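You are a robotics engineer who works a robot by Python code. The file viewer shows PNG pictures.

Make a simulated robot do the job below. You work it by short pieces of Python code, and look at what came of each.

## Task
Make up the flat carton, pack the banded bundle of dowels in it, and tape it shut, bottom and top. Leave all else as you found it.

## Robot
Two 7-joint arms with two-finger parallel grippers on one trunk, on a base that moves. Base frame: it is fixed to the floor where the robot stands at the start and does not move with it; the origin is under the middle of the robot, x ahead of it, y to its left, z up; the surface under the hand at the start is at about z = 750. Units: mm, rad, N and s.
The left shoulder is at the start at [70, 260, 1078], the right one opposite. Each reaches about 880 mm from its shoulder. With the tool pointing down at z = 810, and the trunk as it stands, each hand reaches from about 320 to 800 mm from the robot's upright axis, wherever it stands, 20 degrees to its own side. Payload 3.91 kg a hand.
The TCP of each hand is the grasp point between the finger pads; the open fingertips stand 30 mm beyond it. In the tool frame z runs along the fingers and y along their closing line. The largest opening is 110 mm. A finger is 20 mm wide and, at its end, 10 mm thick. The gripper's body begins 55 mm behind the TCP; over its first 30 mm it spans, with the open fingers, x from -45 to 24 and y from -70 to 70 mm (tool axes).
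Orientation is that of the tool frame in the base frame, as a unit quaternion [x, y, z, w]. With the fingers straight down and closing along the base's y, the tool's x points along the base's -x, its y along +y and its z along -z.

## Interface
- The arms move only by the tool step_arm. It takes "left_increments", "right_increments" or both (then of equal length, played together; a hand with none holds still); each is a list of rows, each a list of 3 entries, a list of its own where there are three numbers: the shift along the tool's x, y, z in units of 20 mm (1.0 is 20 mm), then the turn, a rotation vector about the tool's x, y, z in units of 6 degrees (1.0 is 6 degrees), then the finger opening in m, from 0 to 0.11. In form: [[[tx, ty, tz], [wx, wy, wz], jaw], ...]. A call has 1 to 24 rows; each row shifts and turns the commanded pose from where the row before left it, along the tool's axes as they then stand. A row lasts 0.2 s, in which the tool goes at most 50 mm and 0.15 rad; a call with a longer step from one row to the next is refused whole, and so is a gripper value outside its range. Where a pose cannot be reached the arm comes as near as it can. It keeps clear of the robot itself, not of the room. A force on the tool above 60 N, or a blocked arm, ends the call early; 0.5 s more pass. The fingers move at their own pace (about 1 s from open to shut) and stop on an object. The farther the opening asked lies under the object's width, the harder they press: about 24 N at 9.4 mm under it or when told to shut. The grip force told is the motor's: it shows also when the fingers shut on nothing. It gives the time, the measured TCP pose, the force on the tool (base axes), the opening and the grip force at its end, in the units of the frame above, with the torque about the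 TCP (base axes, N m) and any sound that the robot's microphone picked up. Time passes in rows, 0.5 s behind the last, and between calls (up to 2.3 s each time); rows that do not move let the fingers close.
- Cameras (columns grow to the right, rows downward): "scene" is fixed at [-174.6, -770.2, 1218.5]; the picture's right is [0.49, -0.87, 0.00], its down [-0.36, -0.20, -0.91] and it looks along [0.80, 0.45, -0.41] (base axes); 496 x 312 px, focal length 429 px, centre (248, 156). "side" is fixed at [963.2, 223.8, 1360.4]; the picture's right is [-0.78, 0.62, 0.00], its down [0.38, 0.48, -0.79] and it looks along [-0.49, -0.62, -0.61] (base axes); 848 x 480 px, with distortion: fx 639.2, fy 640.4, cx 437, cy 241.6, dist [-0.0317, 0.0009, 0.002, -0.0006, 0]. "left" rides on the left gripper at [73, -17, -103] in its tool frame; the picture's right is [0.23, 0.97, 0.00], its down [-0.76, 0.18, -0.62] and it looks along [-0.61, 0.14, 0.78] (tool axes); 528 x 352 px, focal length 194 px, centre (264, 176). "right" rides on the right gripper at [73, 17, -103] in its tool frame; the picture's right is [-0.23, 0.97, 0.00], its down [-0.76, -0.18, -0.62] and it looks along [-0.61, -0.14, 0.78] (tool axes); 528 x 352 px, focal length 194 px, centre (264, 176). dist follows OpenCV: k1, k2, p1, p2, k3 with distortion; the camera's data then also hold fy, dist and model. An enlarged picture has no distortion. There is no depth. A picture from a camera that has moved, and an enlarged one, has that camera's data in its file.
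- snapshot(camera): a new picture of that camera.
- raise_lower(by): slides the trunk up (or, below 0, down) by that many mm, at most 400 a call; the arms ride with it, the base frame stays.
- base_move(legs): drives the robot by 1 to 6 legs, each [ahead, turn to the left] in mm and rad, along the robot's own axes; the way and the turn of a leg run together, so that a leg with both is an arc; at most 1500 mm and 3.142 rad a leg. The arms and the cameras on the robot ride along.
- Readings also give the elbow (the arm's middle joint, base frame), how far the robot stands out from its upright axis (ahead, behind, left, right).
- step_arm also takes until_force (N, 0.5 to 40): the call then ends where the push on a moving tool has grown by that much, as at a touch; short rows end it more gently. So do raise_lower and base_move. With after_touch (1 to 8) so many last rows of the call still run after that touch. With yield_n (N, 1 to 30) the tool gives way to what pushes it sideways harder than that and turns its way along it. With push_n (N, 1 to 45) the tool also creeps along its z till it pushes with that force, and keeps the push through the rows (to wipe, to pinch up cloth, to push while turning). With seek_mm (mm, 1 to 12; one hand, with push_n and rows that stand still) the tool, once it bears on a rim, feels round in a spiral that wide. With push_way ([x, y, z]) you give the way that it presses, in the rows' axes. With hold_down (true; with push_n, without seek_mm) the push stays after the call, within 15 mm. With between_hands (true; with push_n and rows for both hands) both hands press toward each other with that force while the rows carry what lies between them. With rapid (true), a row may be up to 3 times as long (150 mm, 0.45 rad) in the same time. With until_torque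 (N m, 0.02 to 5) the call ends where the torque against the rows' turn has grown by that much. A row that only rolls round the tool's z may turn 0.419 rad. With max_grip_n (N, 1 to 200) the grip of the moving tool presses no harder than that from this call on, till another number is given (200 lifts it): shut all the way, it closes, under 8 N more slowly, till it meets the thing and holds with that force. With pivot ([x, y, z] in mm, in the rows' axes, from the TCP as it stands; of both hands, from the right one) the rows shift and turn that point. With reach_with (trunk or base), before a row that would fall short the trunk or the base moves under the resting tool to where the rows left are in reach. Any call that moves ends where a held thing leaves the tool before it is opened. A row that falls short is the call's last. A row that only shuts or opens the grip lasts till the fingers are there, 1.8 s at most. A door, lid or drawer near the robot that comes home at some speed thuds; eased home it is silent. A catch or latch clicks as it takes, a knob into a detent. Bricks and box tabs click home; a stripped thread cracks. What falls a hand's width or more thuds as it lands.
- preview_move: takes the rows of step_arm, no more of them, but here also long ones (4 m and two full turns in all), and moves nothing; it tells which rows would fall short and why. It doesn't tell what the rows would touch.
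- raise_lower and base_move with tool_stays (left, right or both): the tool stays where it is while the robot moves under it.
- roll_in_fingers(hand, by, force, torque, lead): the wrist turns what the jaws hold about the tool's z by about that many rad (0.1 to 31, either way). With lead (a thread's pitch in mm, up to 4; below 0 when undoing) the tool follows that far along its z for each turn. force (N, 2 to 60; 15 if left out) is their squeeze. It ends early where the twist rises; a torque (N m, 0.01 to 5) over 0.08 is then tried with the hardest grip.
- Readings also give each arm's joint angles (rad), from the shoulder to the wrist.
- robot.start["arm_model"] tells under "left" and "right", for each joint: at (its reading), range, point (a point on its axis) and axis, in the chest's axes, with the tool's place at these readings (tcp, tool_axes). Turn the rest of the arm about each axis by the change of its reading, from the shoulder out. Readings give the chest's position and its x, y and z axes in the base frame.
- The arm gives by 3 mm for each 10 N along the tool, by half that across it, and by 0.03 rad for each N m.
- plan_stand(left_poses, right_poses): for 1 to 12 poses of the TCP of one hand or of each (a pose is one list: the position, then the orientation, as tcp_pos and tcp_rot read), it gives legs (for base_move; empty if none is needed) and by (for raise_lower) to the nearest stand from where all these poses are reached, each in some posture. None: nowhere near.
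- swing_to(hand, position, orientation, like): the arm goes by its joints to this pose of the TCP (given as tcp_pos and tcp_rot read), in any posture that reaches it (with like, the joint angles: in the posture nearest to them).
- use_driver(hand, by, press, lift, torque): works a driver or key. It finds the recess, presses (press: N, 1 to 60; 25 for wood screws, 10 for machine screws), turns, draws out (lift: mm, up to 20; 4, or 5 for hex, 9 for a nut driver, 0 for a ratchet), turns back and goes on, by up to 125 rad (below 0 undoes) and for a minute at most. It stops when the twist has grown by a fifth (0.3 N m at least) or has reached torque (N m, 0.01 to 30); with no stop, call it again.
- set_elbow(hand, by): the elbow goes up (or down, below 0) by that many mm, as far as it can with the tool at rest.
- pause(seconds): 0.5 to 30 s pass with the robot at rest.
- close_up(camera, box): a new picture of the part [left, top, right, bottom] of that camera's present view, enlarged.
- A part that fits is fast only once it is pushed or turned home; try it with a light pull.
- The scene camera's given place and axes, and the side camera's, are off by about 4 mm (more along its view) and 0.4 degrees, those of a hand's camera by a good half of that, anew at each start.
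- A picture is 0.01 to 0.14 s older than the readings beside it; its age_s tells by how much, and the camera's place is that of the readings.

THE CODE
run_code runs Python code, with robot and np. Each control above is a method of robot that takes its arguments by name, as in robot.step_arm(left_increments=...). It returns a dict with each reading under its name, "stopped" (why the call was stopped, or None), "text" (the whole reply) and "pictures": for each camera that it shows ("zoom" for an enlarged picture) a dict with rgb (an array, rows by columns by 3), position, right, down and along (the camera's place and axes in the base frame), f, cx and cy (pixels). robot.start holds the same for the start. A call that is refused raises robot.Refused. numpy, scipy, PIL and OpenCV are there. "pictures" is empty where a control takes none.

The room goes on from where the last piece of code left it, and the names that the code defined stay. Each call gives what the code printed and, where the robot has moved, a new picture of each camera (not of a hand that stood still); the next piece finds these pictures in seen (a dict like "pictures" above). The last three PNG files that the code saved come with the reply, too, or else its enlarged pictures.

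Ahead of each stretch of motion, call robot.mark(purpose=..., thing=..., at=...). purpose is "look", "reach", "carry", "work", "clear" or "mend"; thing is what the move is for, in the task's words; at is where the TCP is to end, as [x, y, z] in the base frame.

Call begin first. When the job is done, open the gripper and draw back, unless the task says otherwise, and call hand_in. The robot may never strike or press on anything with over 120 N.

Request:
begin()

```text
The code runs in /workdir/runs/start0.
time: 0.0
left_tcp_pos: [456.8, -5.8, 916.0]
left_tcp_rot: [0.0, 1.0, -0.001, 0.001]
left_force: [0.2, 0.9, -1.1]
left_wrist_torque: [0.0, 0.0, -0.02]
left_finger_gap: 110.0
left_finger_force: 0.0
left_joint angles: [1.983, -0.002, -1.765, 1.74, -1.307, 0.372, -2.962]
left_elbow: [419.9, 228.2, 1220.0]
right_tcp_pos: [386.6, -385.8, 894.2]
right_tcp_rot: [0.0, 1.0, 0.0, 0.0]
right_force: [-0.5, 0.0, 0.6]
right_wrist_torque: [0.0, -0.01, 0.0]
right_finger_gap: 110.0
right_finger_force: 0.1
right_joint angles: [2.143, 1.073, -1.993, 2.307, -1.459, 0.255, 2.763]
right_elbow: [249.5, -580.5, 1178.6]
trunk travel left (down, up): [-588.0, 352.0]
robot x, y, heading: [-0.9, 0.3, 0.002]
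stands out: [502.0, 284.0, 323.0, 652.0]
chest position: [0.4, 0.6, 1077.6]
chest axes: [[1.0, 0.0, -0.0002], [0.0, 1.0, 0.0002], [0.0002, -0.0002, 1.0]]
at 0 s; pictures: scene, right, left, side
```

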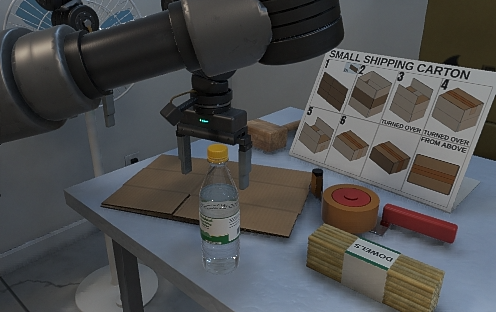

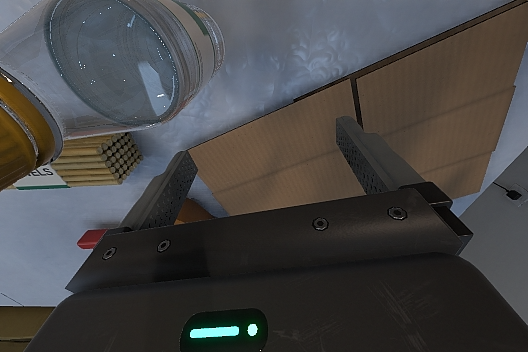

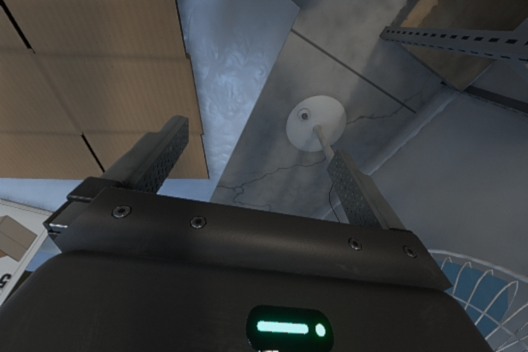

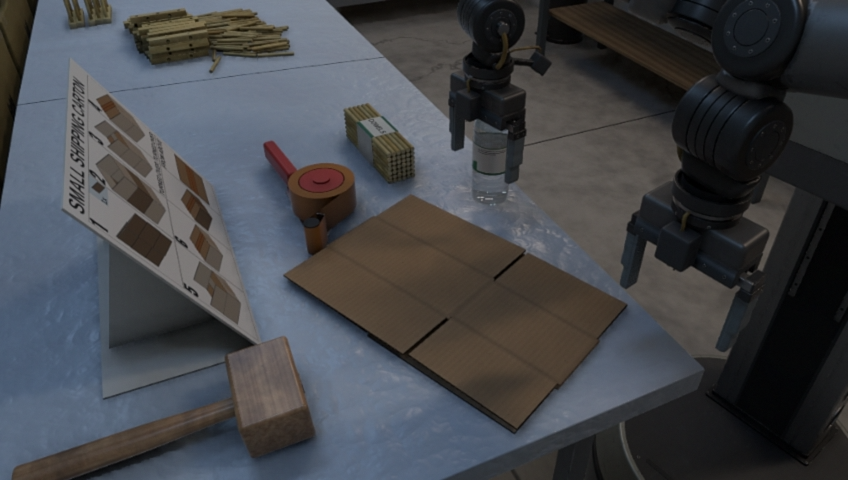

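```python
print(robot.start.keys())
print(robot.start['text'])
print(robot.start['arm_model'])
from PIL import Image
def save(p,name):
    Image.fromarray(np.asarray(p['rgb']).astype(np.uint8)).save(name)
r=robot.close_up(camera='scene',box=[285,40,496,215])
print(r.keys()); print({k:(v if k!='rgb' else v.shape) for k,v in r['pictures']['zoom'].items()})
save(r['pictures']['zoom'],'card.png')
r=robot.close_up(camera='scene',box=[300,160,470,260]);save(r['pictures']['zoom'],'tape1.png')
r=robot.close_up(camera='side',box=[240,120,390,270]);save(r['pictures']['zoom'],'tape2.png')
```

```text
dict_keys(['stopped', 'text', 'time', 'left_tcp_pos', 'left_tcp_rot', 'left_force', 'left_wrist_torque', 'left_finger_gap', 'left_finger_force', 'left_joint angles', 'left_elbow', 'right_tcp_pos', 'right_tcp_rot', 'right_force', 'right_wrist_torque', 'right_finger_gap', 'right_finger_force', 'right_joint angles', 'right_elbow', 'trunk travel left (down, up)', 'robot x, y, heading', 'stands out', 'chest position', 'chest axes', 'pictures', 'arm_model'])
time: 0.0
left_tcp_pos: [456.8, -5.8, 916.0]
left_tcp_rot: [0.0, 1.0, -0.001, 0.001]
left_force: [0.2, 0.9, -1.1]
left_wrist_torque: [0.0, 0.0, -0.02]
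left_finger_gap: 110.0
left_finger_force: 0.0
left_joint angles: [1.983, -0.002, -1.765, 1.74, -1.307, 0.372, -2.962]
left_elbow: [419.9, 228.2, 1220.0]
right_tcp_pos: [386.6, -385.8, 894.2]
right_tcp_rot: [0.0, 1.0, 0.0, 0.0]
right_force: [-0.5, 0.0, 0.6]
right_wrist_torque: [0.0, -0.01, 0.0]
right_finger_gap: 110.0
right_finger_force: 0.1
right_joint angles: [2.143, 1.073, -1.993, 2.307, -1.459, 0.255, 2.763]
right_elbow: [249.5, -580.5, 1178.6]
trunk travel left (down, up): [-588.0, 352.0]
robot x, y, heading: [-0.9, 0.3, 0.002]
stands out: [502.0, 284.0, 323.0, 652.0]
chest position: [0.4, 0.6, 1077.6]
chest axes: [[1.0, 0.0, -0.0002], [0.0, 1.0, 0.0002], [0.0002, -0.0002, 1.0]]
{'left': {'at': [1.982, -0.00105, -1.76435, 1.74027, -1.30812, 0.37263, -2.96182], 'range': [[-1.15192, 2.96706], [-0.40143, 2.56563], [-2.56563, 2.56563], [0.03491, 2.51327], [-1.46608, 1.46608], [-2.00713, 2.00713], [-3.00197, 3.00197]], 'point': [[69.8, 188.0, 0.0], [69.8, 260.4, 0.0], [173.9, 260.3, 45.4], [419.0, 229.6, 145.9], [428.9, 0.0, 101.1], [456.7, -5.1, 28.9], [456.7, -5.1, -26.1]], 'axis': [[0.0, -1.0, 0.0002], [-0.3999, 0.0002, 0.9166], [-0.9166, 0.001, -0.3999], [0.3926, 0.1922, -0.8994], [-0.9163, 0.1665, -0.3643], [0.179, 0.9839, -0.0004], [-0.0003, 0.0004, 1.0]], 'slides': [False, False, False, False, False, False, False], 'tcp': [456.8, -5.2, -161.1], 'tool_axes': [[-1.0, 0.0002, -0.0003], [0.0002, 1.0, -0.0004], [0.0003, -0.0004, -1.0]]}, 'right': {'at': [2.14292, 1.07373, -1.99334, 2.3082, -1.45997, 0.25412, 2.76268], 'range': [[-1.15192, 2.96706], [-0.40143, 2.56563], [-2.56563, 2.56563], [0.03491, 2.51327], [-1.46608, 1.46608], [-2.00713, 2.00713], [-3.00197, 3.00197]], 'point': [[69.8, -187.6, 0.1], [69.8, -259.9, 0.1], [115.3, -359.7, 29.5], [249.3, -579.0, 100.7],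 [368.6, -378.3, 83.5], [386.6, -385.6, 8.5], [386.6, -385.6, -46.5]], 'axis': [[0.0, -1.0, 0.0002], [0.5416, -0.0002, -0.8406], [0.4008, -0.879, 0.2584], [-0.1909, 0.1957, 0.9619], [0.8991, -0.3583, 0.2514], [0.3703, 0.9289, -0.0005], [-0.0002, -0.0005, -1.0]], 'slides': [False, False, False, False, False, False, False], 'tcp': [386.6, -385.6, -181.5], 'tool_axes': [[-1.0, 0.0005, 0.0002], [0.0005, 1.0, -0.0005], [-0.0002, -0.0005, -1.0]]}}
dict_keys(['stopped', 'text', '1.78 times; it has an f, cx and cy of its own', 'pictures'])
{'position': array([-174.6, -770.2, 1218.5]), 'right': array([ 0.4891, -0.8722,  0.    ]), 'down': array([-0.3581, -0.2008, -0.9118]), 'along': array([ 0.7953,  0.446 , -0.4105]), 'f': 764.1, 'cx': 53.9, 'cy': 206.8, 'age_s': 0.092, 'rgb': (312, 496, 3)}
at 0 s; pictures: card.png, tape1.png, tape2.png
```

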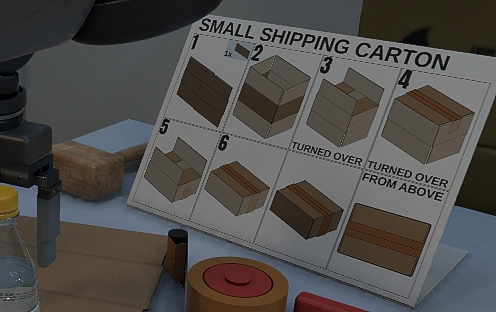

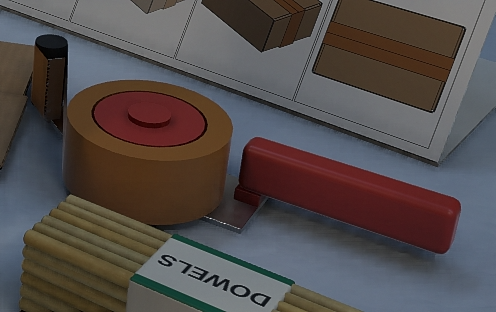

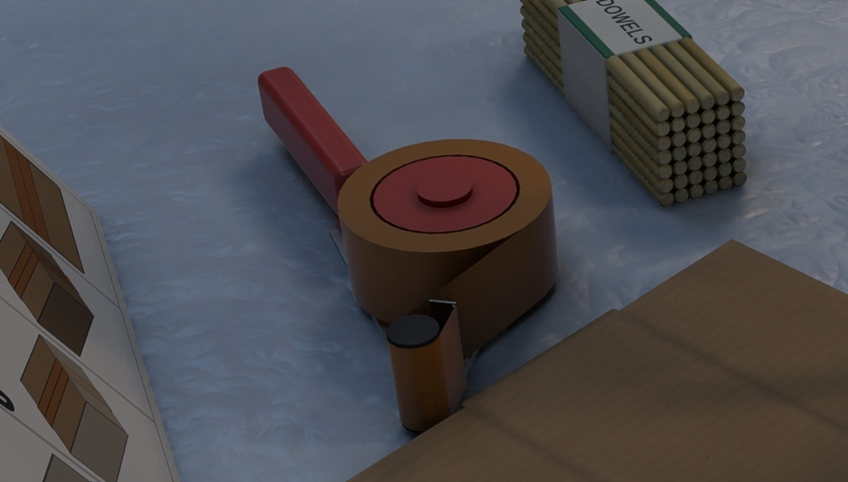

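```python
def zoom(cam,box,name,scale=2,gain=1.6):
    r=robot.close_up(camera=cam,box=box)
    p=r['pictures']['zoom']
    a=np.asarray(p['rgb']).astype(float)
    a=255*np.clip(a*gain/255,0,1)**0.8
    im=Image.fromarray(a.astype(np.uint8))
    im=im.resize((int(im.width*scale),int(im.height*scale)),Image.LANCZOS)
    im.save(name)
    p['scale']=scale
    return p
z1=zoom('scene',[315,55,405,120],'c1.png')
z2=zoom('scene',[385,60,496,150],'c2.png')
z3=zoom('scene',[295,105,415,185],'c3.png')
```

```text
at 0 s; pictures: c1.png, c2.png, c3.png
```

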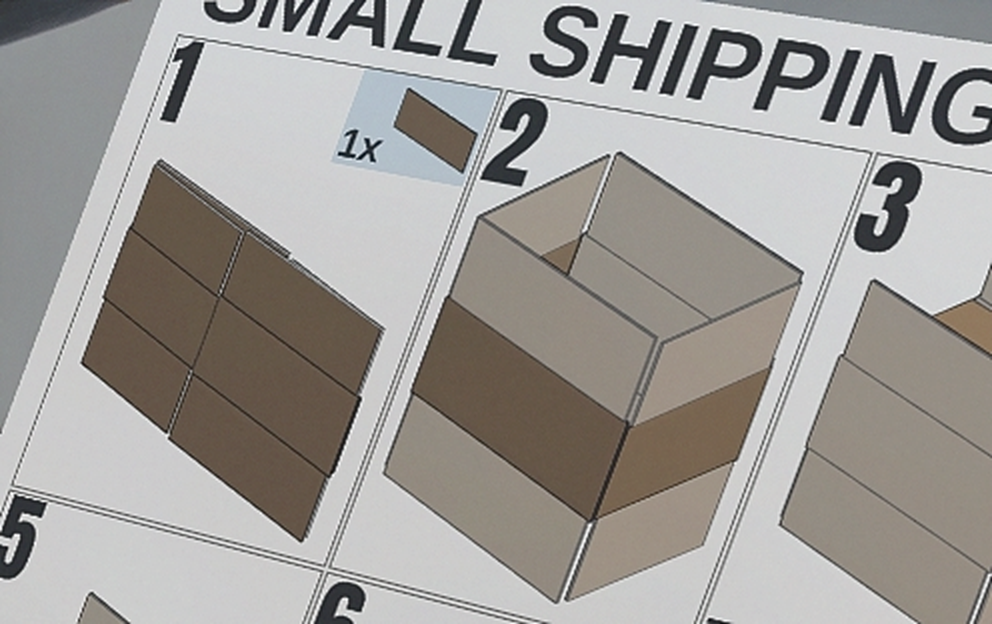

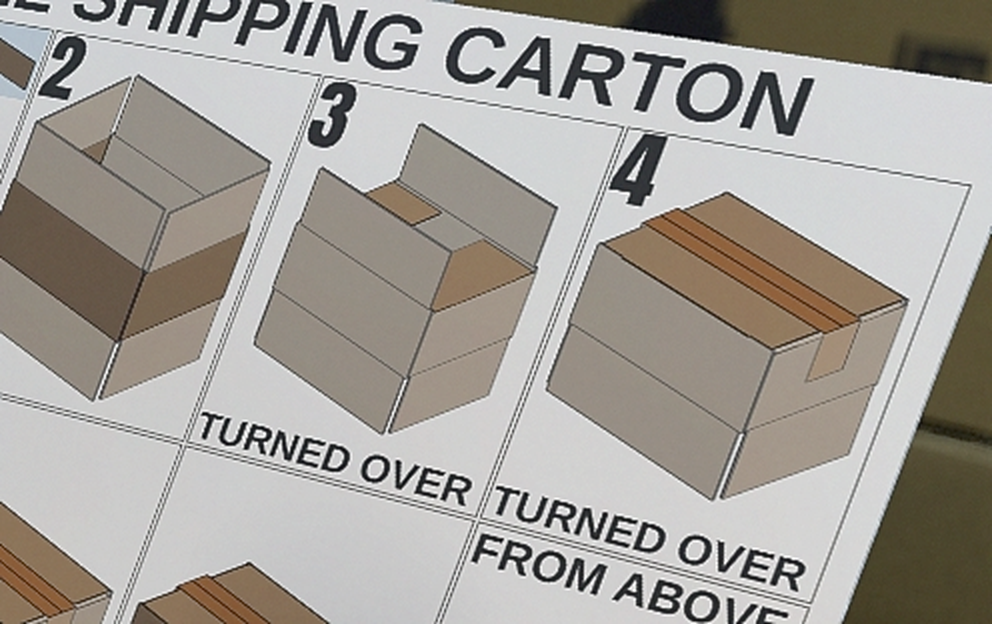

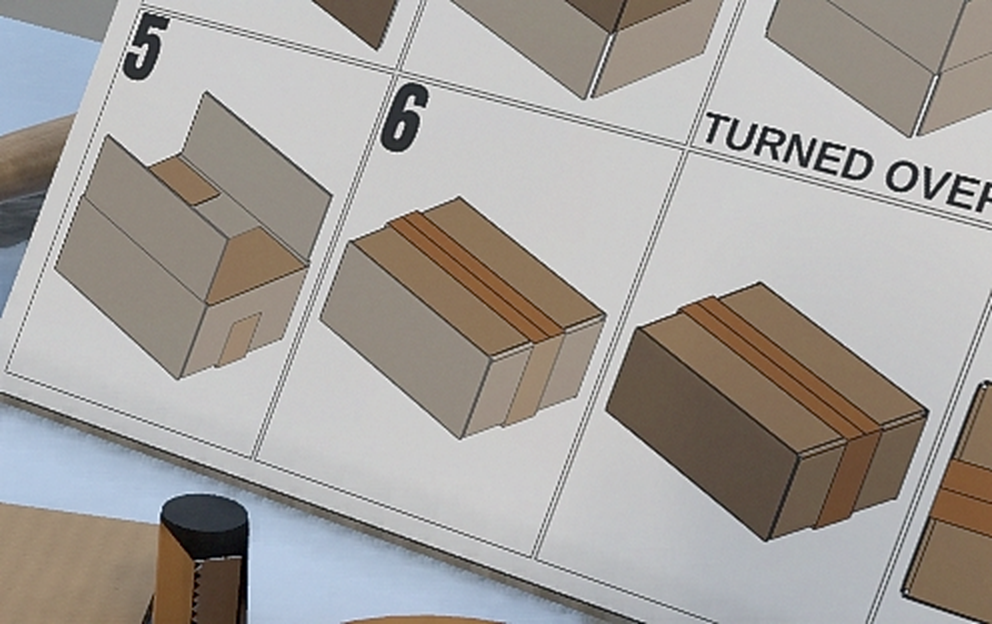

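```python
z4=zoom('side',[285,190,355,260],'t1.png',scale=1.5)
z5=zoom('scene',[295,160,355,210],'t2.png',scale=2.5)
z6=zoom('side',[270,180,640,440],'t3.png',scale=1.8)
```

```text
at 0 s; pictures: t1.png, t2.png, t3.png
```

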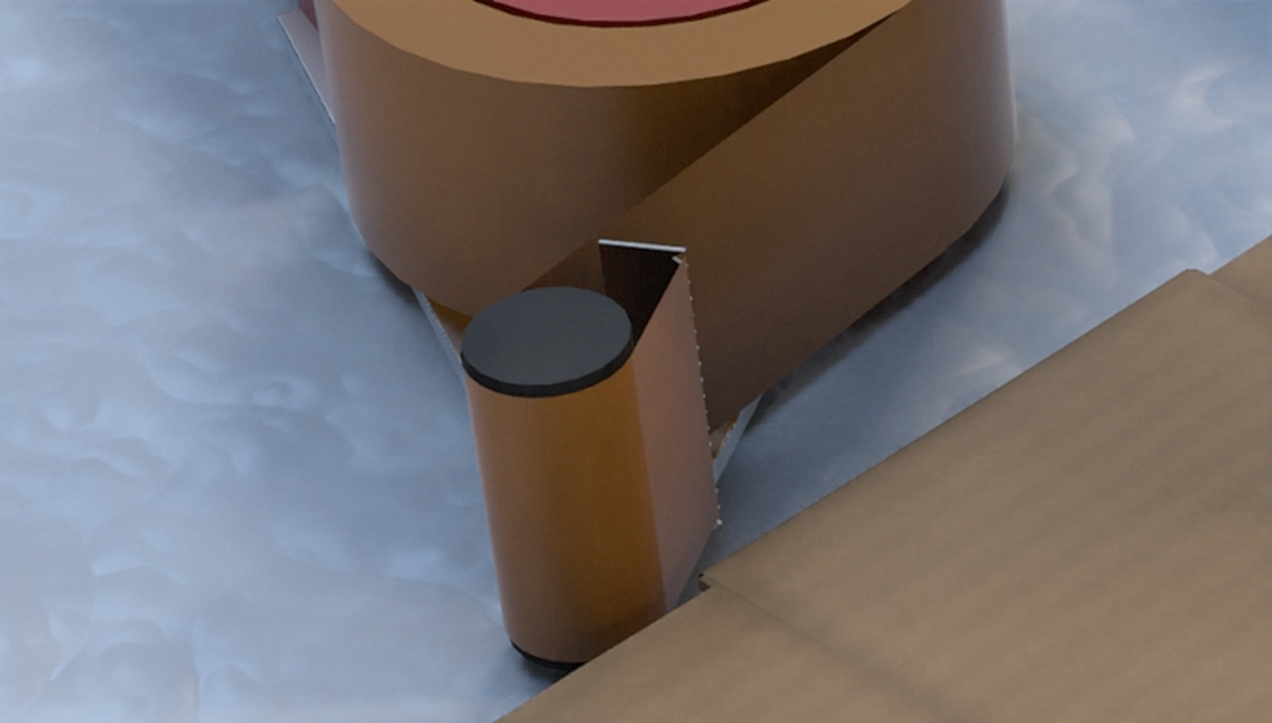

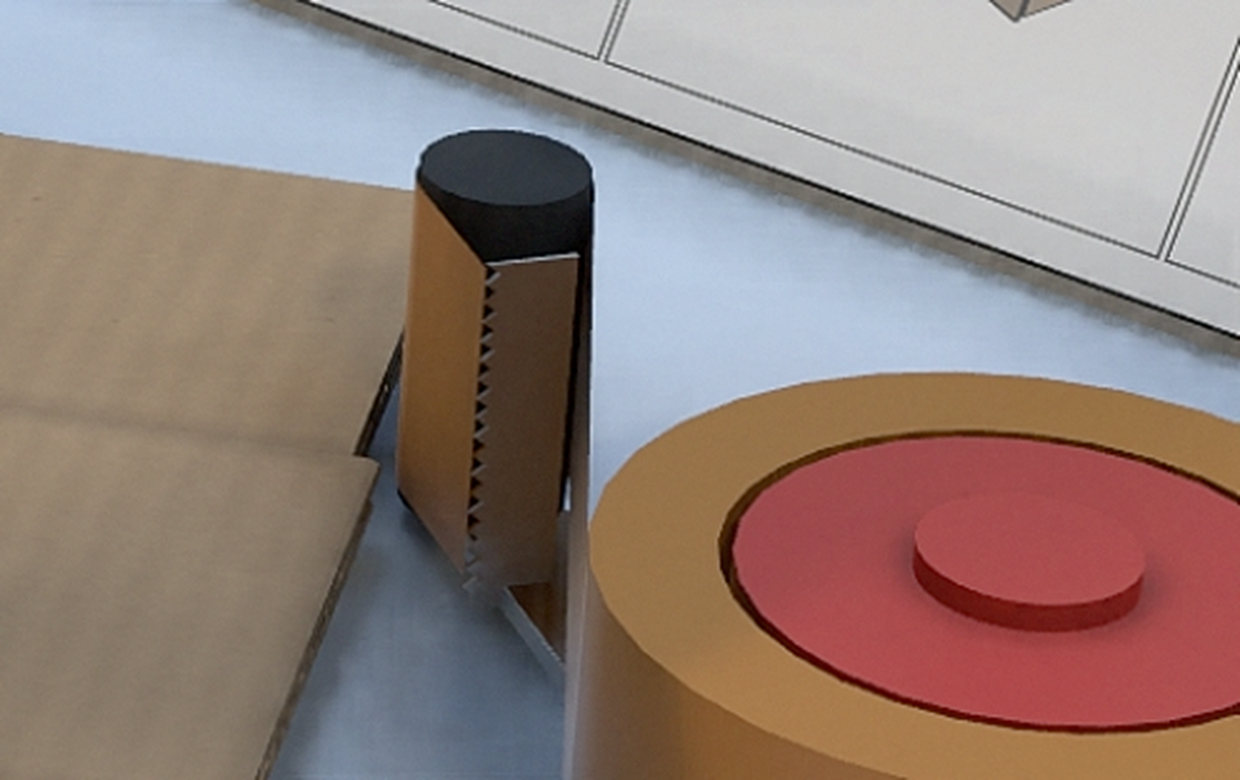

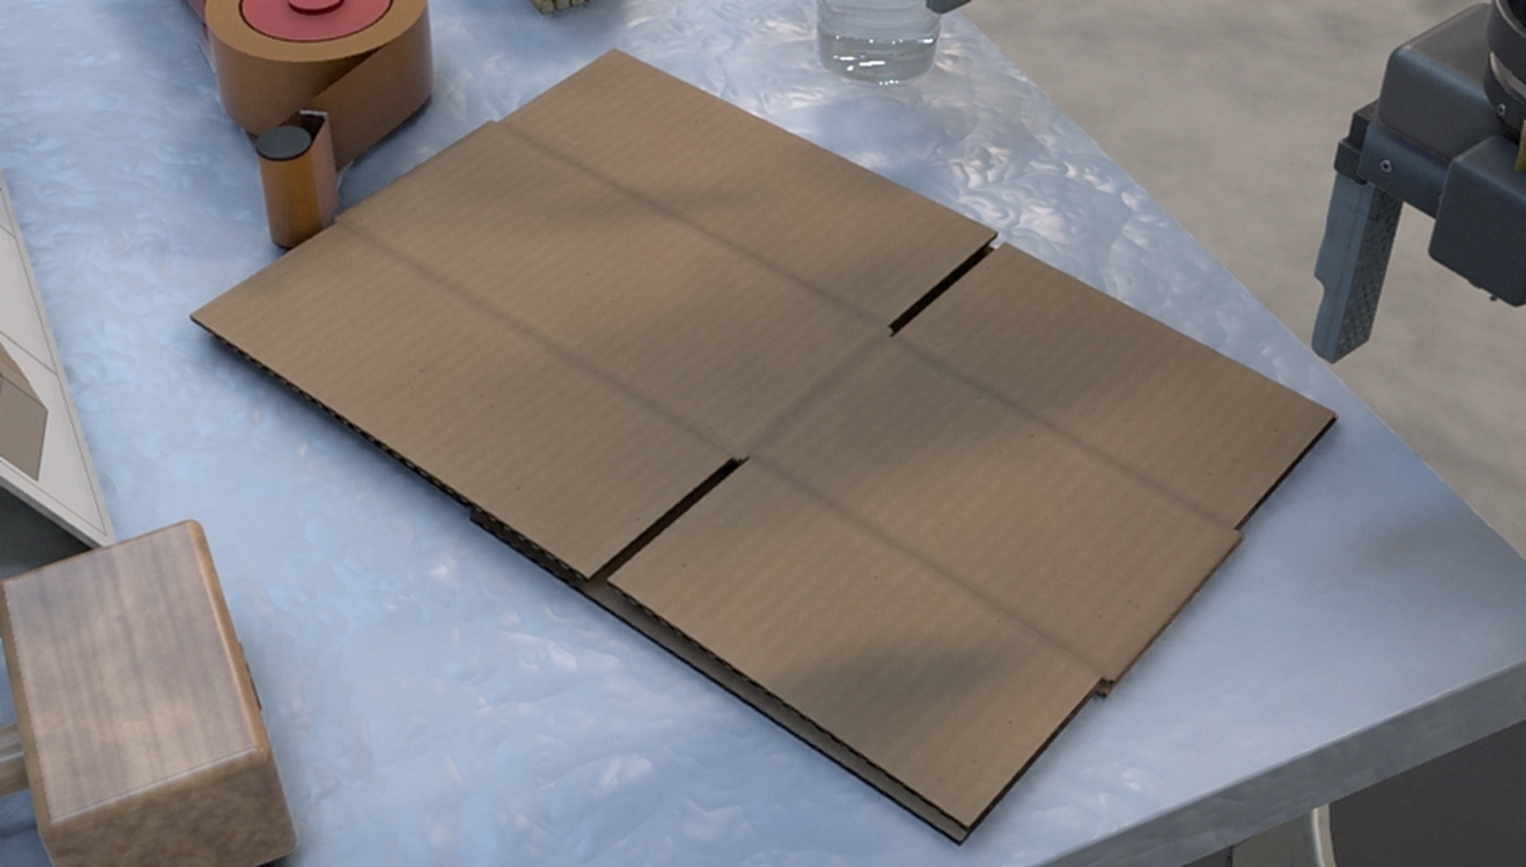

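```python
import cv2
from scipy.spatial.transform import Rotation as Rot
np.set_printoptions(precision=1,suppress=True,linewidth=160)
def ray(p,u,v):
    s=p.get('scale',1)
    if s!=1:
        u=(u+0.5)/s-0.5; v=(v+0.5)/s-0.5
    fy=p.get('fy',p['f'])
    if 'dist' in p and p['dist'] is not None:
        K=np.array([[p['f'],0,p['cx']],[0,fy,p['cy']],[0,0,1]],float)
        x,y=cv2.undistortPoints(np.array([[[u,v]]],float),K,np.array(p['dist'],float))[0,0]
    else:
        x=(u-p['cx'])/p['f']; y=(v-p['cy'])/fy
    d=np.array(p['along'])+x*np.array(p['right'])+y*np.array(p['down'])
    return np.array(p['position'],float),d/np.linalg.norm(d)
def onz(p,u,v,z=750):
    o,d=ray(p,u,v); return o+d*(z-o[2])/d[2]
def proj(p,X):
    X=np.array(X,float)-np.array(p['position'])
    x=X@np.array(p['right']);y=X@np.array(p['down']);z=X@np.array(p['along'])
    x=x/z;y=y/z
    fy=p.get('fy',p['f'])
    if 'dist' in p and p['dist'] is not None:
        k1,k2,p1,p2,k3=p['dist'];r2=x*x+y*y
        k=1+k1*r2+k2*r2*r2+k3*r2**3
        x,y=x*k+2*p1*x*y+p2*(r2+2*x*x), y*k+p1*(r2+2*y*y)+2*p2*x*y
    u=p['cx']+p['f']*x; v=p['cy']+fy*y
    s=p.get('scale',1)
    return np.stack([(u+0.5)*s-0.5,(v+0.5)*s-0.5],-1)
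def tri(*obs):
    A=np.zeros((3,3));b=np.zeros(3);rs=[]
    for p,u,v in obs:
        o,d=ray(p,u,v);M=np.eye(3)-np.outer(d,d);A+=M;b+=M@o;rs.append((o,M))
    X=np.linalg.solve(A,b)
    return X,[round(float(np.linalg.norm(M@(X-o))),1) for o,M in rs]
P0=robot.start['pictures']
for k,p in P0.items(): print(k,{a:b for a,b in p.items() if a!='rgb'})
pts={'A far corner':(614,48),'B':(191,316),'C top':(968,829),'C bot':(961,843),'D':(1336,415),'slot1 out a':(997,236),'slot1 out b':(1001,244),'slot1 in':(890,332),'slot2 in':(740,458),'slot2 out a':(590,576),'slot2 out b':(608,583),'e1':(494,121),'e2':(334,220),'e3':(1243,534),'e4':(1113,683),'lower slot':(472,513)}
for k,(u,v) in pts.items(): print(k,onz(z6,u,v,756))
def topview(p,x0,x1,y0,y1,z,res=1.0):
    xs=np.arange(x1,x0,-res);ys=np.arange(y1,y0,-res)
    Y,X=np.meshgrid(ys,xs)
    W=np.stack([X,Y,np.full_like(X,z)],-1)
    q=dict(p);q['scale']=1
    uv=proj(q,W).astype(np.float32)
    im=cv2.remap(np.asarray(p['rgb']).astype(np.uint8),uv[...,0],uv[...,1],cv2.INTER_CUBIC)
    im=(255*np.clip(im*1.6/255,0,1)**0.8).astype(np.uint8)
    for x in range(int(np.ceil(x0/100))*100,int(x1),100):
        r=int((x1-x)/res);cv2.line(im,(0,r),(im.shape[1],r),(255,255,0),1);cv2.putText(im,str(x),(2,r-2),0,0.45,(255,255,0),1)
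    for y in range(int(np.ceil(y0/100))*100,int(y1),100):
        c=int((y1-y)/res);cv2.line(im,(c,0),(c,im.shape[0]),(255,255,0),1);cv2.putText(im,str(y),(c+2,12),0,0.45,(255,255,0),1)
    return im
Image.fromarray(topview(P0['side'],150,1150,-1000,200,750)).save('top1.png')
Image.fromarray(topview(P0['scene'],150,1150,-1000,200,750)).save('top2.png')
```

```text
scene {'position': array([-174.6, -770.2, 1218.5]), 'right': array([ 0.5, -0.9,  0. ]), 'down': array([-0.4, -0.2, -0.9]), 'along': array([ 0.8,  0.4, -0.4]), 'f': 428.6, 'cx': 248.0, 'cy': 156.0, 'age_s': 0.092}
right {'position': array([ 313.8, -370.1,  997.2]), 'right': array([0.2, 1. , 0. ]), 'down': array([ 0.8, -0.2,  0.6]), 'along': array([ 0.6, -0.1, -0.8]), 'f': 193.9, 'cx': 264.0, 'cy': 176.0, 'age_s': 0.015}
left {'position': array([ 384.3,  -22.6, 1019.7]), 'right': array([-0.2,  1. ,  0. ]), 'down': array([0.8, 0.2, 0.6]), 'along': array([ 0.6,  0.1, -0.8]), 'f': 193.9, 'cx': 264.0, 'cy': 176.0, 'age_s': 0.026}
side {'position': array([ 963.2,  223.8, 1360.4]), 'right': array([-0.8,  0.6,  0. ]), 'down': array([ 0.4,  0.5, -0.8]), 'along': array([-0.5, -0.6, -0.6]), 'f': 639.2, 'cx': 437.0, 'cy': 241.6, 'fy': 640.4, 'dist': array([-0.,  0.,  0., -0.,  0.]), 'model': 'radial', 'age_s': 0.089}
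A far corner [ 428.3 -522.8  756. ]
B [ 699.1 -467.3  756. ]
C top [619.5 -64.8 756. ]
C bot [625.2 -62.3 756. ]
D [ 358.6 -116.7  756. ]
slot1 out a [ 384.1 -288.7  756. ]
slot1 out b [ 386.8 -283.4  756. ]
slot1 in [ 467.5 -269.8  756. ]
slot2 in [ 567.2 -250.2  756. ]
slot2 out a [ 652.1 -236.4  756. ]
slot2 out b [ 648.9 -229.3  756. ]
e1 [ 513.1 -507.3  756. ]
e2 [ 615.3 -487.6  756. ]
e3 [441.  -96.5 756. ]
e4 [534.8 -77.4 756. ]
lower slot [ 668.9 -291.9  756. ]
at 0 s; pictures: top1.png, top2.png
```

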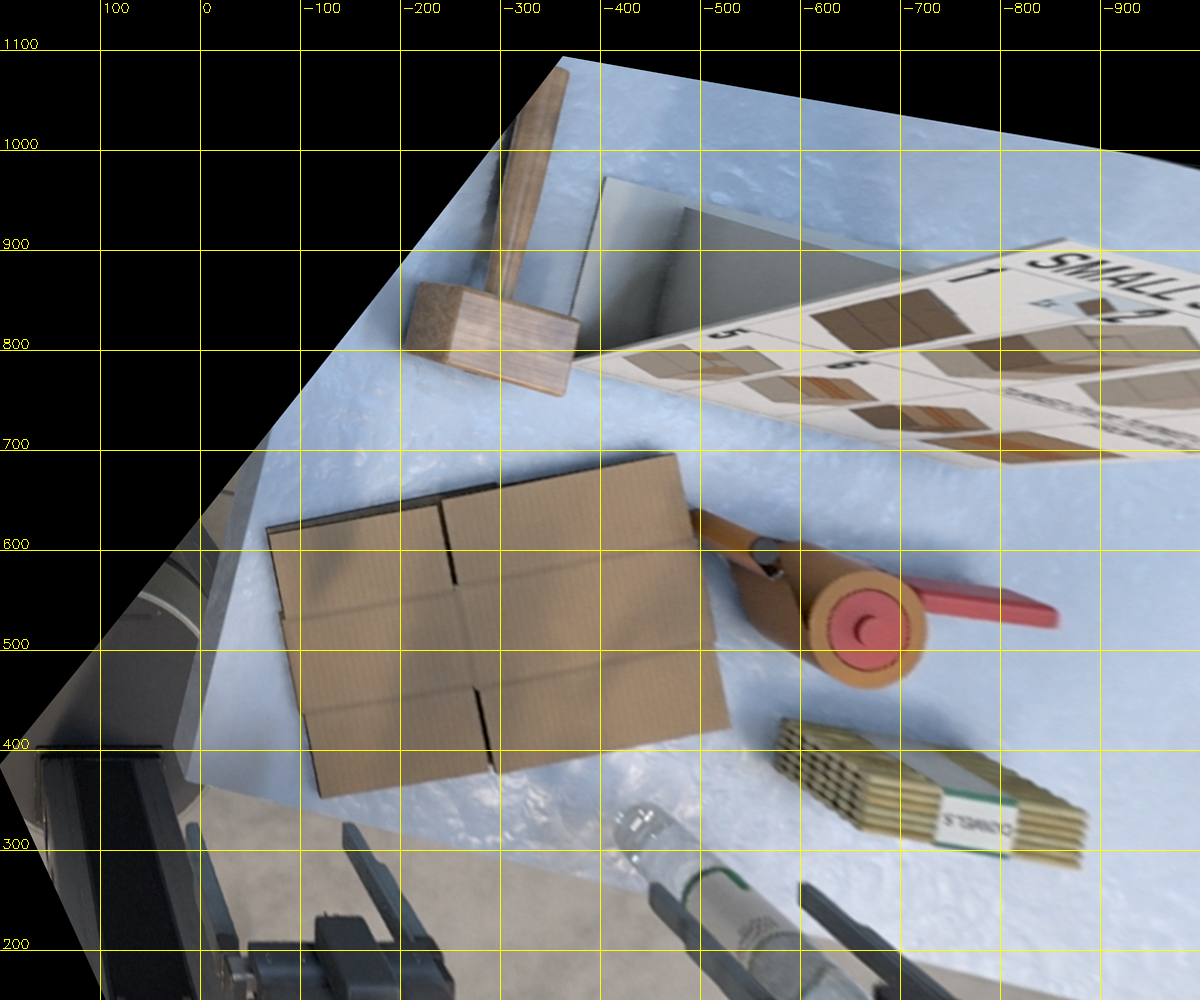

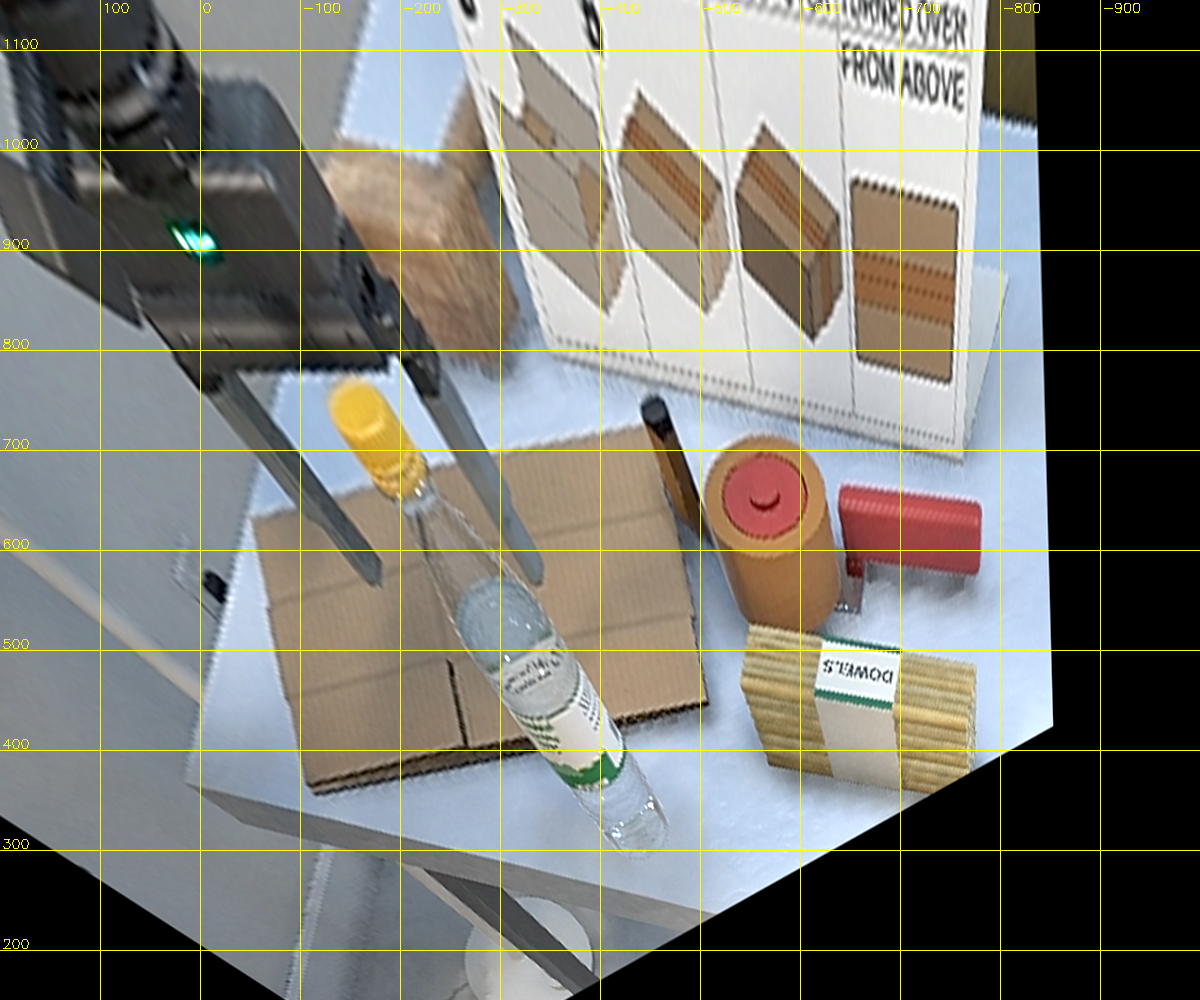

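```python
z7=zoom('scene',[95,145,215,235],'a1.png',scale=2.5)
z8=zoom('scene',[200,155,320,245],'a2.png',scale=2.5)
z9=zoom('right',[170,0,528,230],'a3.png',scale=2.5)
```

```text
at 0 s; pictures: a1.png, a2.png, a3.png
```

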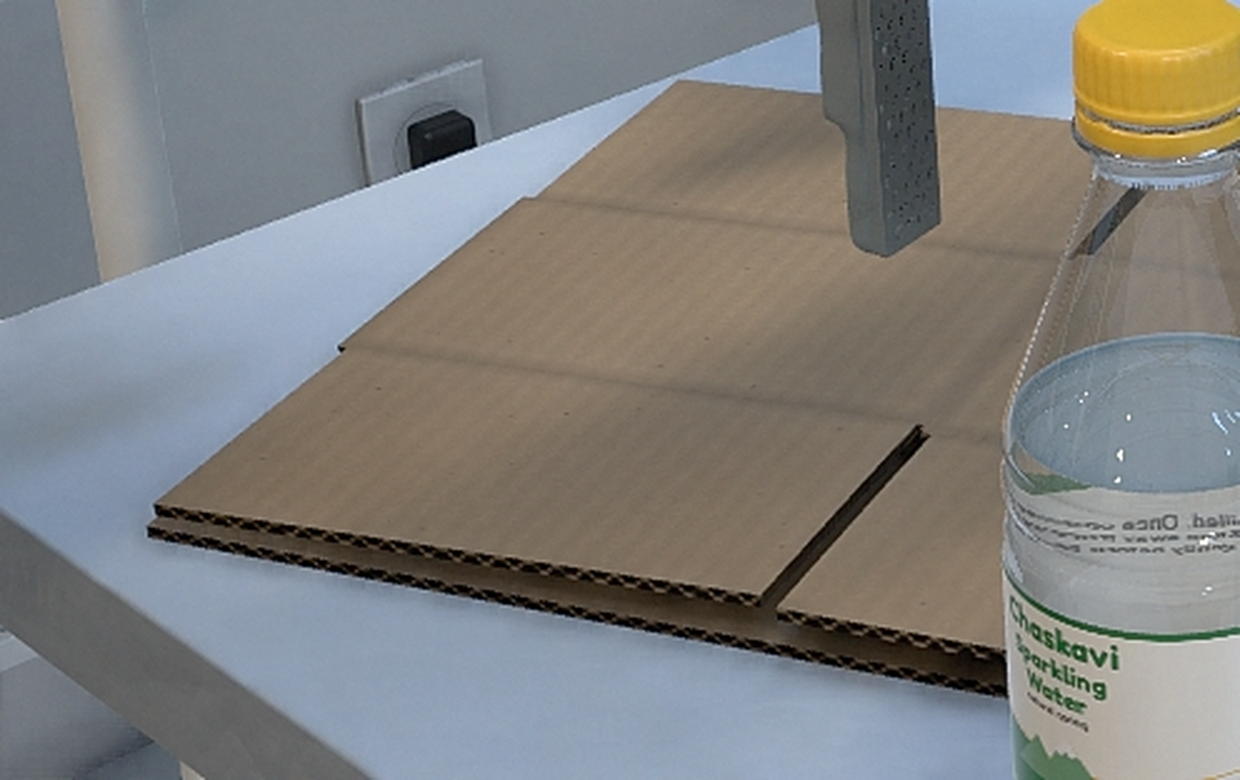

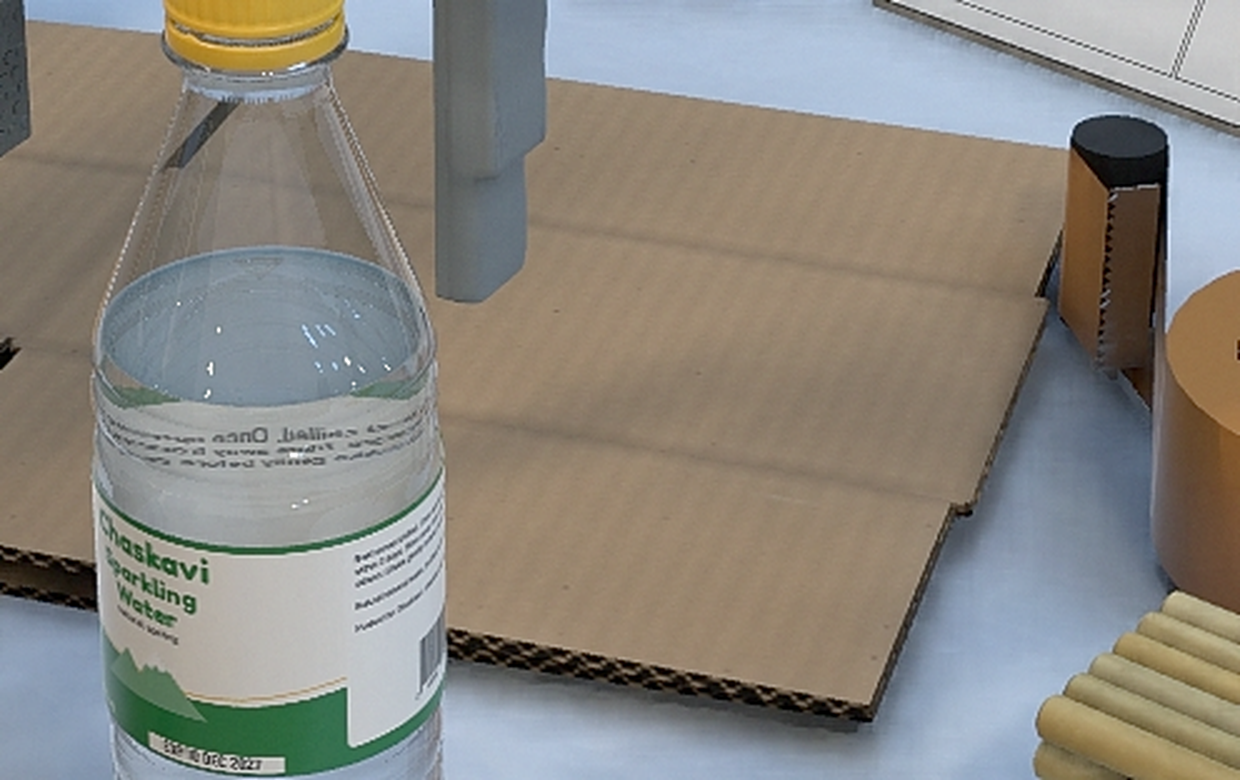

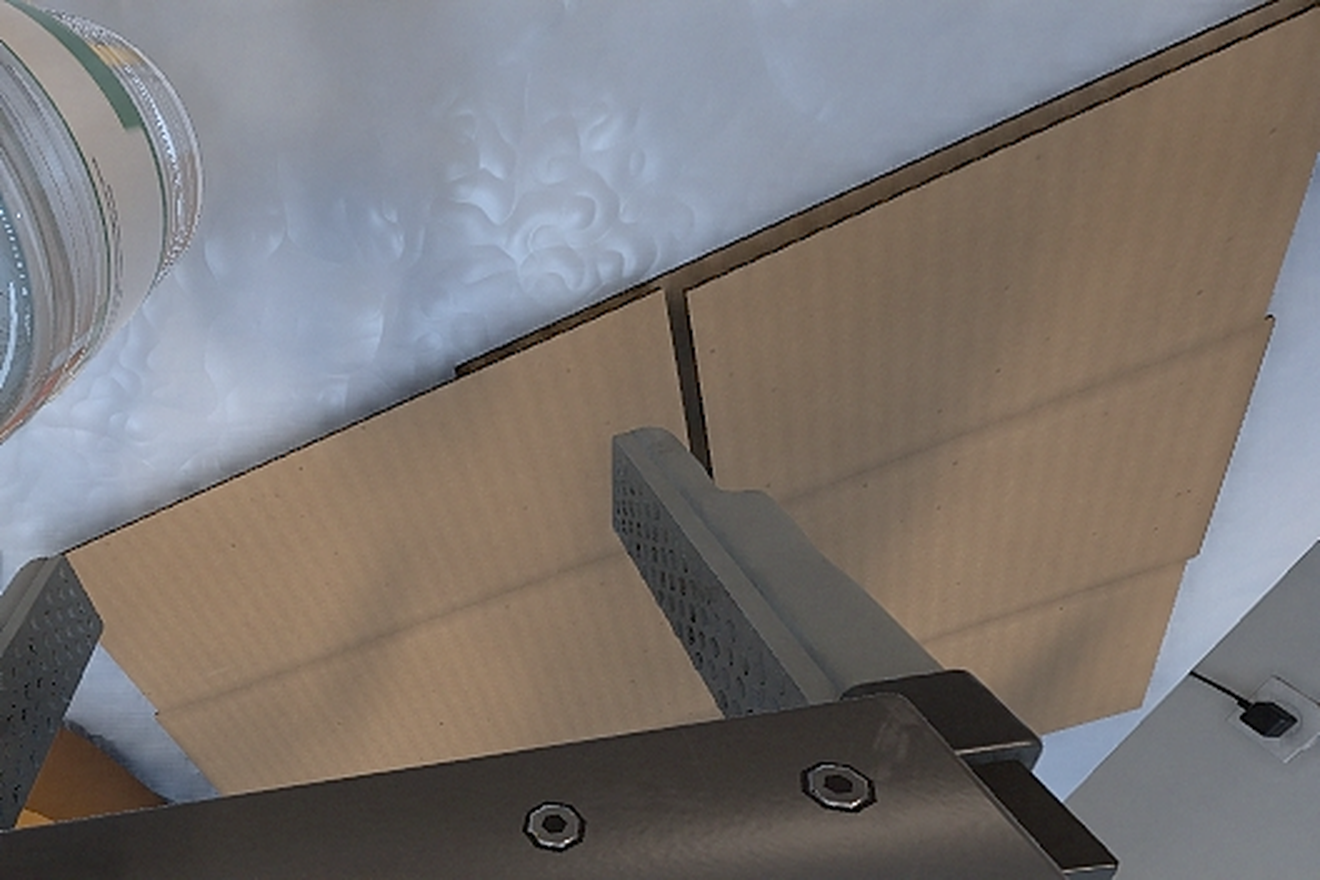

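```python
T={'A':[(z6,614,48),(z8,873,708)],'D':[(z6,1336,415),(z7,155,505)],'C':[(z6,968,827),(z7,680,80),(z9,1141,707)],
's1a':[(z6,997,234),(z7,778,609),(z9,664,289)],'s1b':[(z6,1001,244),(z7,759,595),(z9,685,291)],
'e3':[(z6,1243,534),(z7,339,346),(z9,1273,316)],'e4':[(z6,1113,683),(z7,524,197),(z9,1198,555)],'e1':[(z6,494,121),(z8,971,505),(z9,157,714)],'e2':[(z6,334,220),(z8,1048,298)]}
TP={}
for k,o in T.items():
    X,e=tri(*o);TP[k]=X;print(k,X,e)
print(np.linalg.norm(TP['e1']-TP['e3']),np.linalg.norm(TP['e1']-TP['e2']),np.linalg.norm(TP['e3']-TP['e4']),np.linalg.norm(TP['C']-TP['D']),np.linalg.norm(TP['A']-TP['s1a']),np.linalg.norm(TP['D']-TP['s1b']))
z10=zoom('side',[330,95,430,190],'b1.png',scale=1.5)
z11=zoom('scene',[300,215,460,312],'b2.png',scale=2.5)
z12=zoom('left',[0,0,300,220],'b3.png',scale=2.5)
```

```text
A [ 433.4 -515.5  761.9] [0.0, 0.0]
D [ 358.2 -116.5  756. ] [0.4, 0.4]
C [617.8 -64.5 756.1] [1.4, 1.2, 1.7]
s1a [ 385.3 -286.7  760.8] [1.7, 2.6, 2.6]
s1b [ 387.9 -280.1  760.6] [2.5, 3.2, 3.1]
e3 [438.6 -97.2 755. ] [1.1, 2.2, 2.4]
e4 [532.7 -77.5 754.9] [1.3, 1.5, 2.0]
e1 [ 515.2 -503.5  761.2] [1.8, 2.3, 2.3]
e2 [ 618.9 -480.4  762.3] [0.2, 0.2]
413.47597662361767 106.22661886708259 96.18607109376198 264.7413734072528 233.85078310559686 166.37557401876504
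at 0 s; pictures: b1.png, b2.png, b3.png
```

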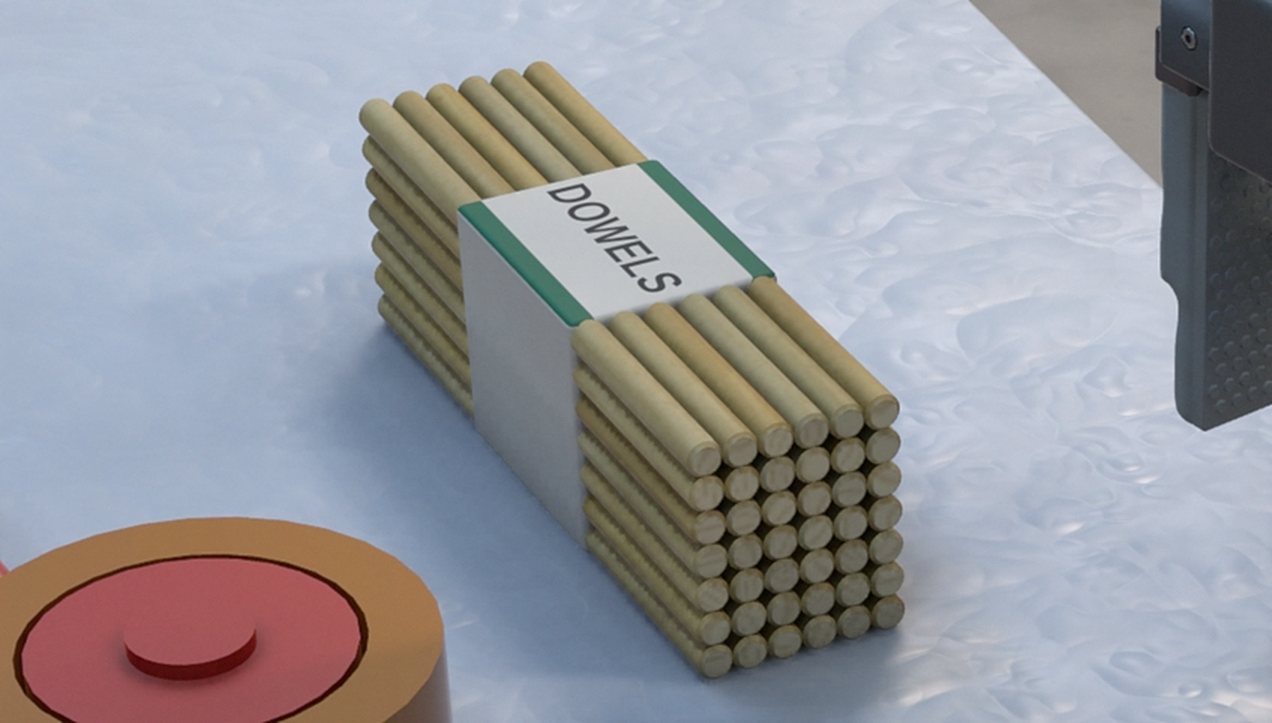

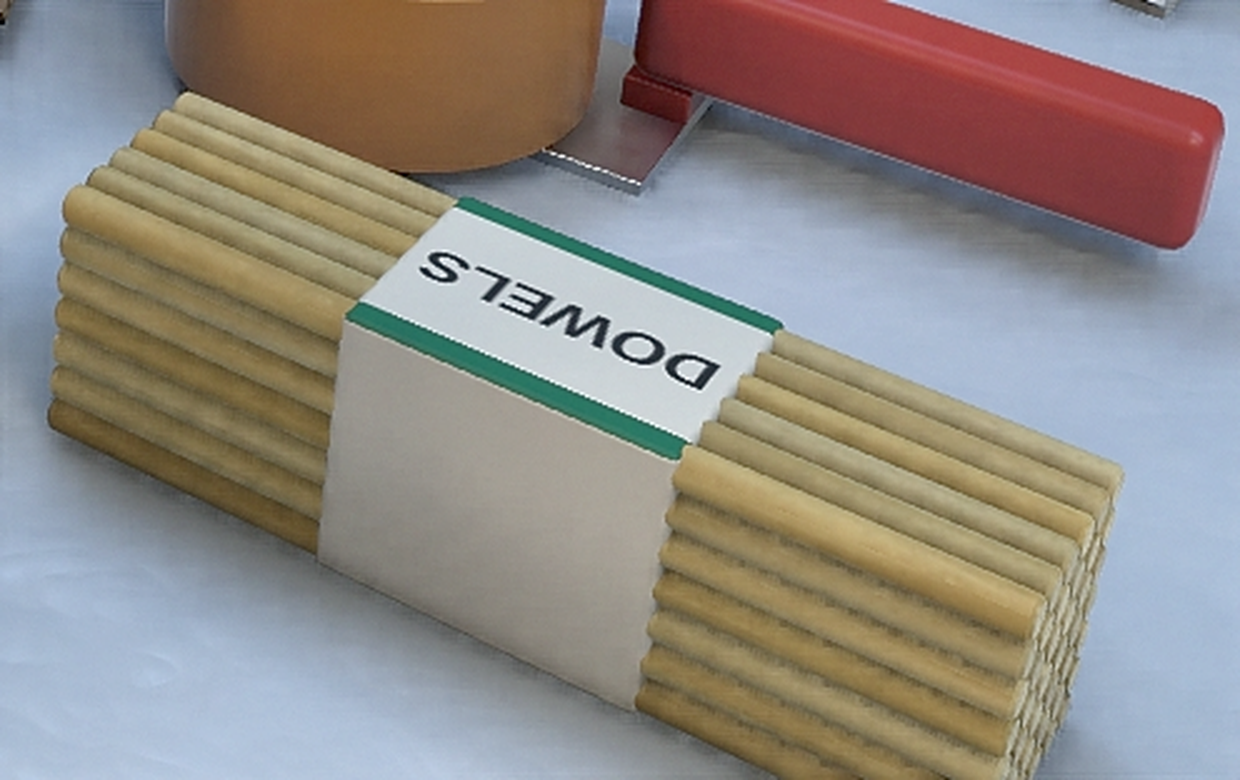

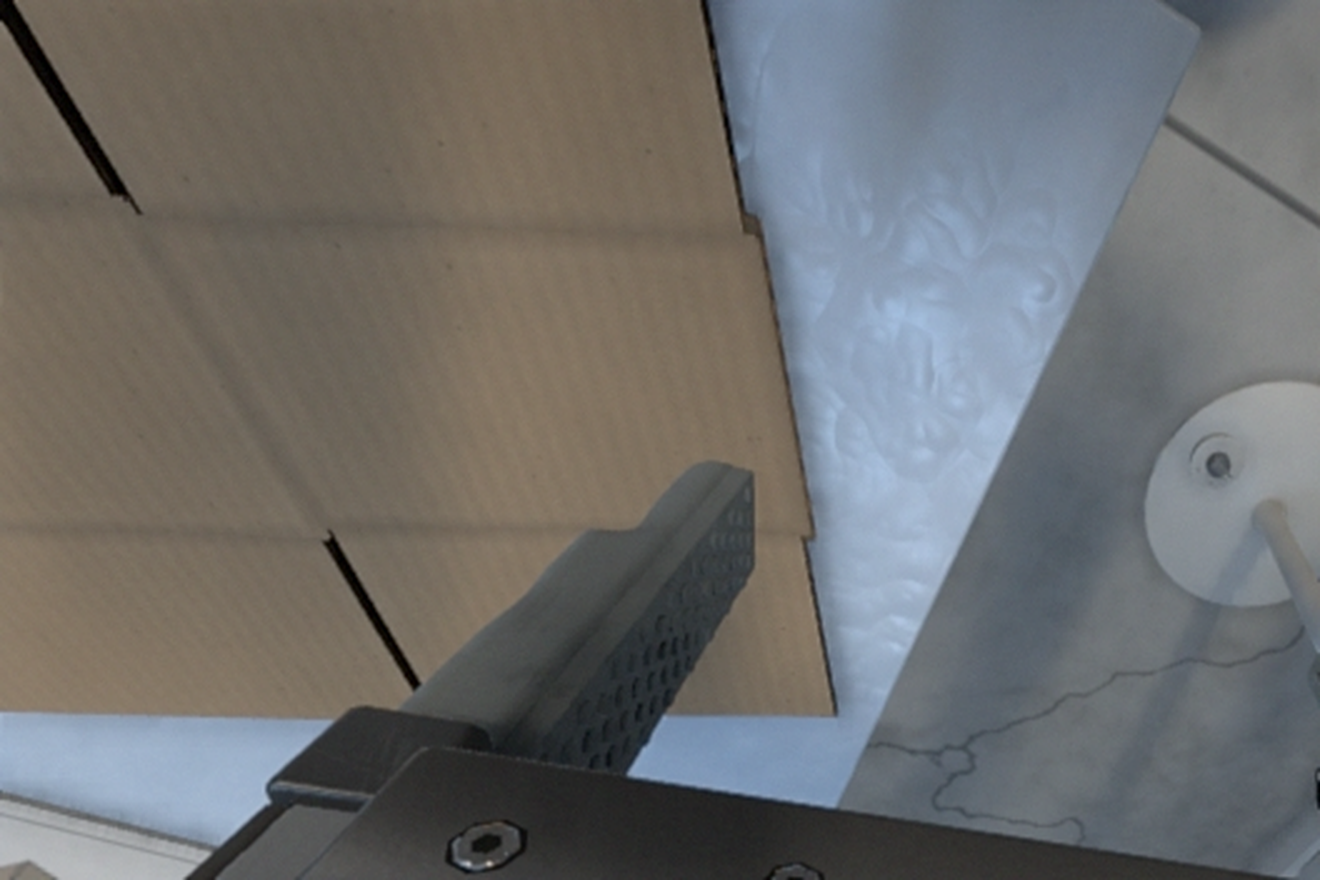

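```python
T2={'band1':[(z10,569,327),(z11,459,198)],'band2':[(z10,457,207),(z11,781,320)],'band3':[(z10,656,158),(z11,677,459)],'band4':[(z10,777,276),(z11,346,319)],
'Cl':[(z6,968,827),(z7,680,80),(z9,1141,707),(z12,835,714)],'e4l':[(z6,1113,683),(z7,524,197),(z9,1198,555),(z12,812,540)],'e3l':[(z6,1243,534),(z7,339,346),(z9,1273,316),(z12,762,234)],
's1in':[(z6,889,327),(z7,929,435),(z12,110,193)],'s2in':[(z6,733,457),(z12,323,541)],
'tablecorner':[(P0['side'],704,371),(P0['scene'],64,190),(z12,1200,31)]}
for k,o in T2.items():
    X,e=tri(*o);TP[k]=X;print(k,X,e)
z13=zoom('side',[255,135,365,260],'g1.png',scale=1.8)
z14=zoom('scene',[305,165,390,240],'g2.png',scale=2.5)
z15=zoom('scene',[370,195,465,255],'g3.png',scale=2.5)
```

```text
band1 [ 423.9 -643.3  811.2] [0.7, 0.7]
band2 [ 412.1 -710.8  812. ] [0.1, 0.1]
band3 [ 358.9 -702.5  812. ] [0.0, 0.0]
band4 [ 370.8 -634.9  811.2] [0.3, 0.3]
Cl [616.6 -66.1 756.2] [2.1, 1.8, 1.6, 2.3]
e4l [532.4 -78.8 755.6] [1.9, 1.4, 2.4, 2.4]
e3l [437.8 -98.2 755.3] [2.0, 2.4, 1.8, 1.3]
s1in [ 467.6 -269.6  762.9] [3.0, 1.4, 2.9]
s2in [ 571.  -251.6  760.4] [2.0, 2.0]
tablecorner [366.9  13.6 746.1] [2.7, 2.2, 3.1]
at 0 s; pictures: g1.png, g2.png, g3.png
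```

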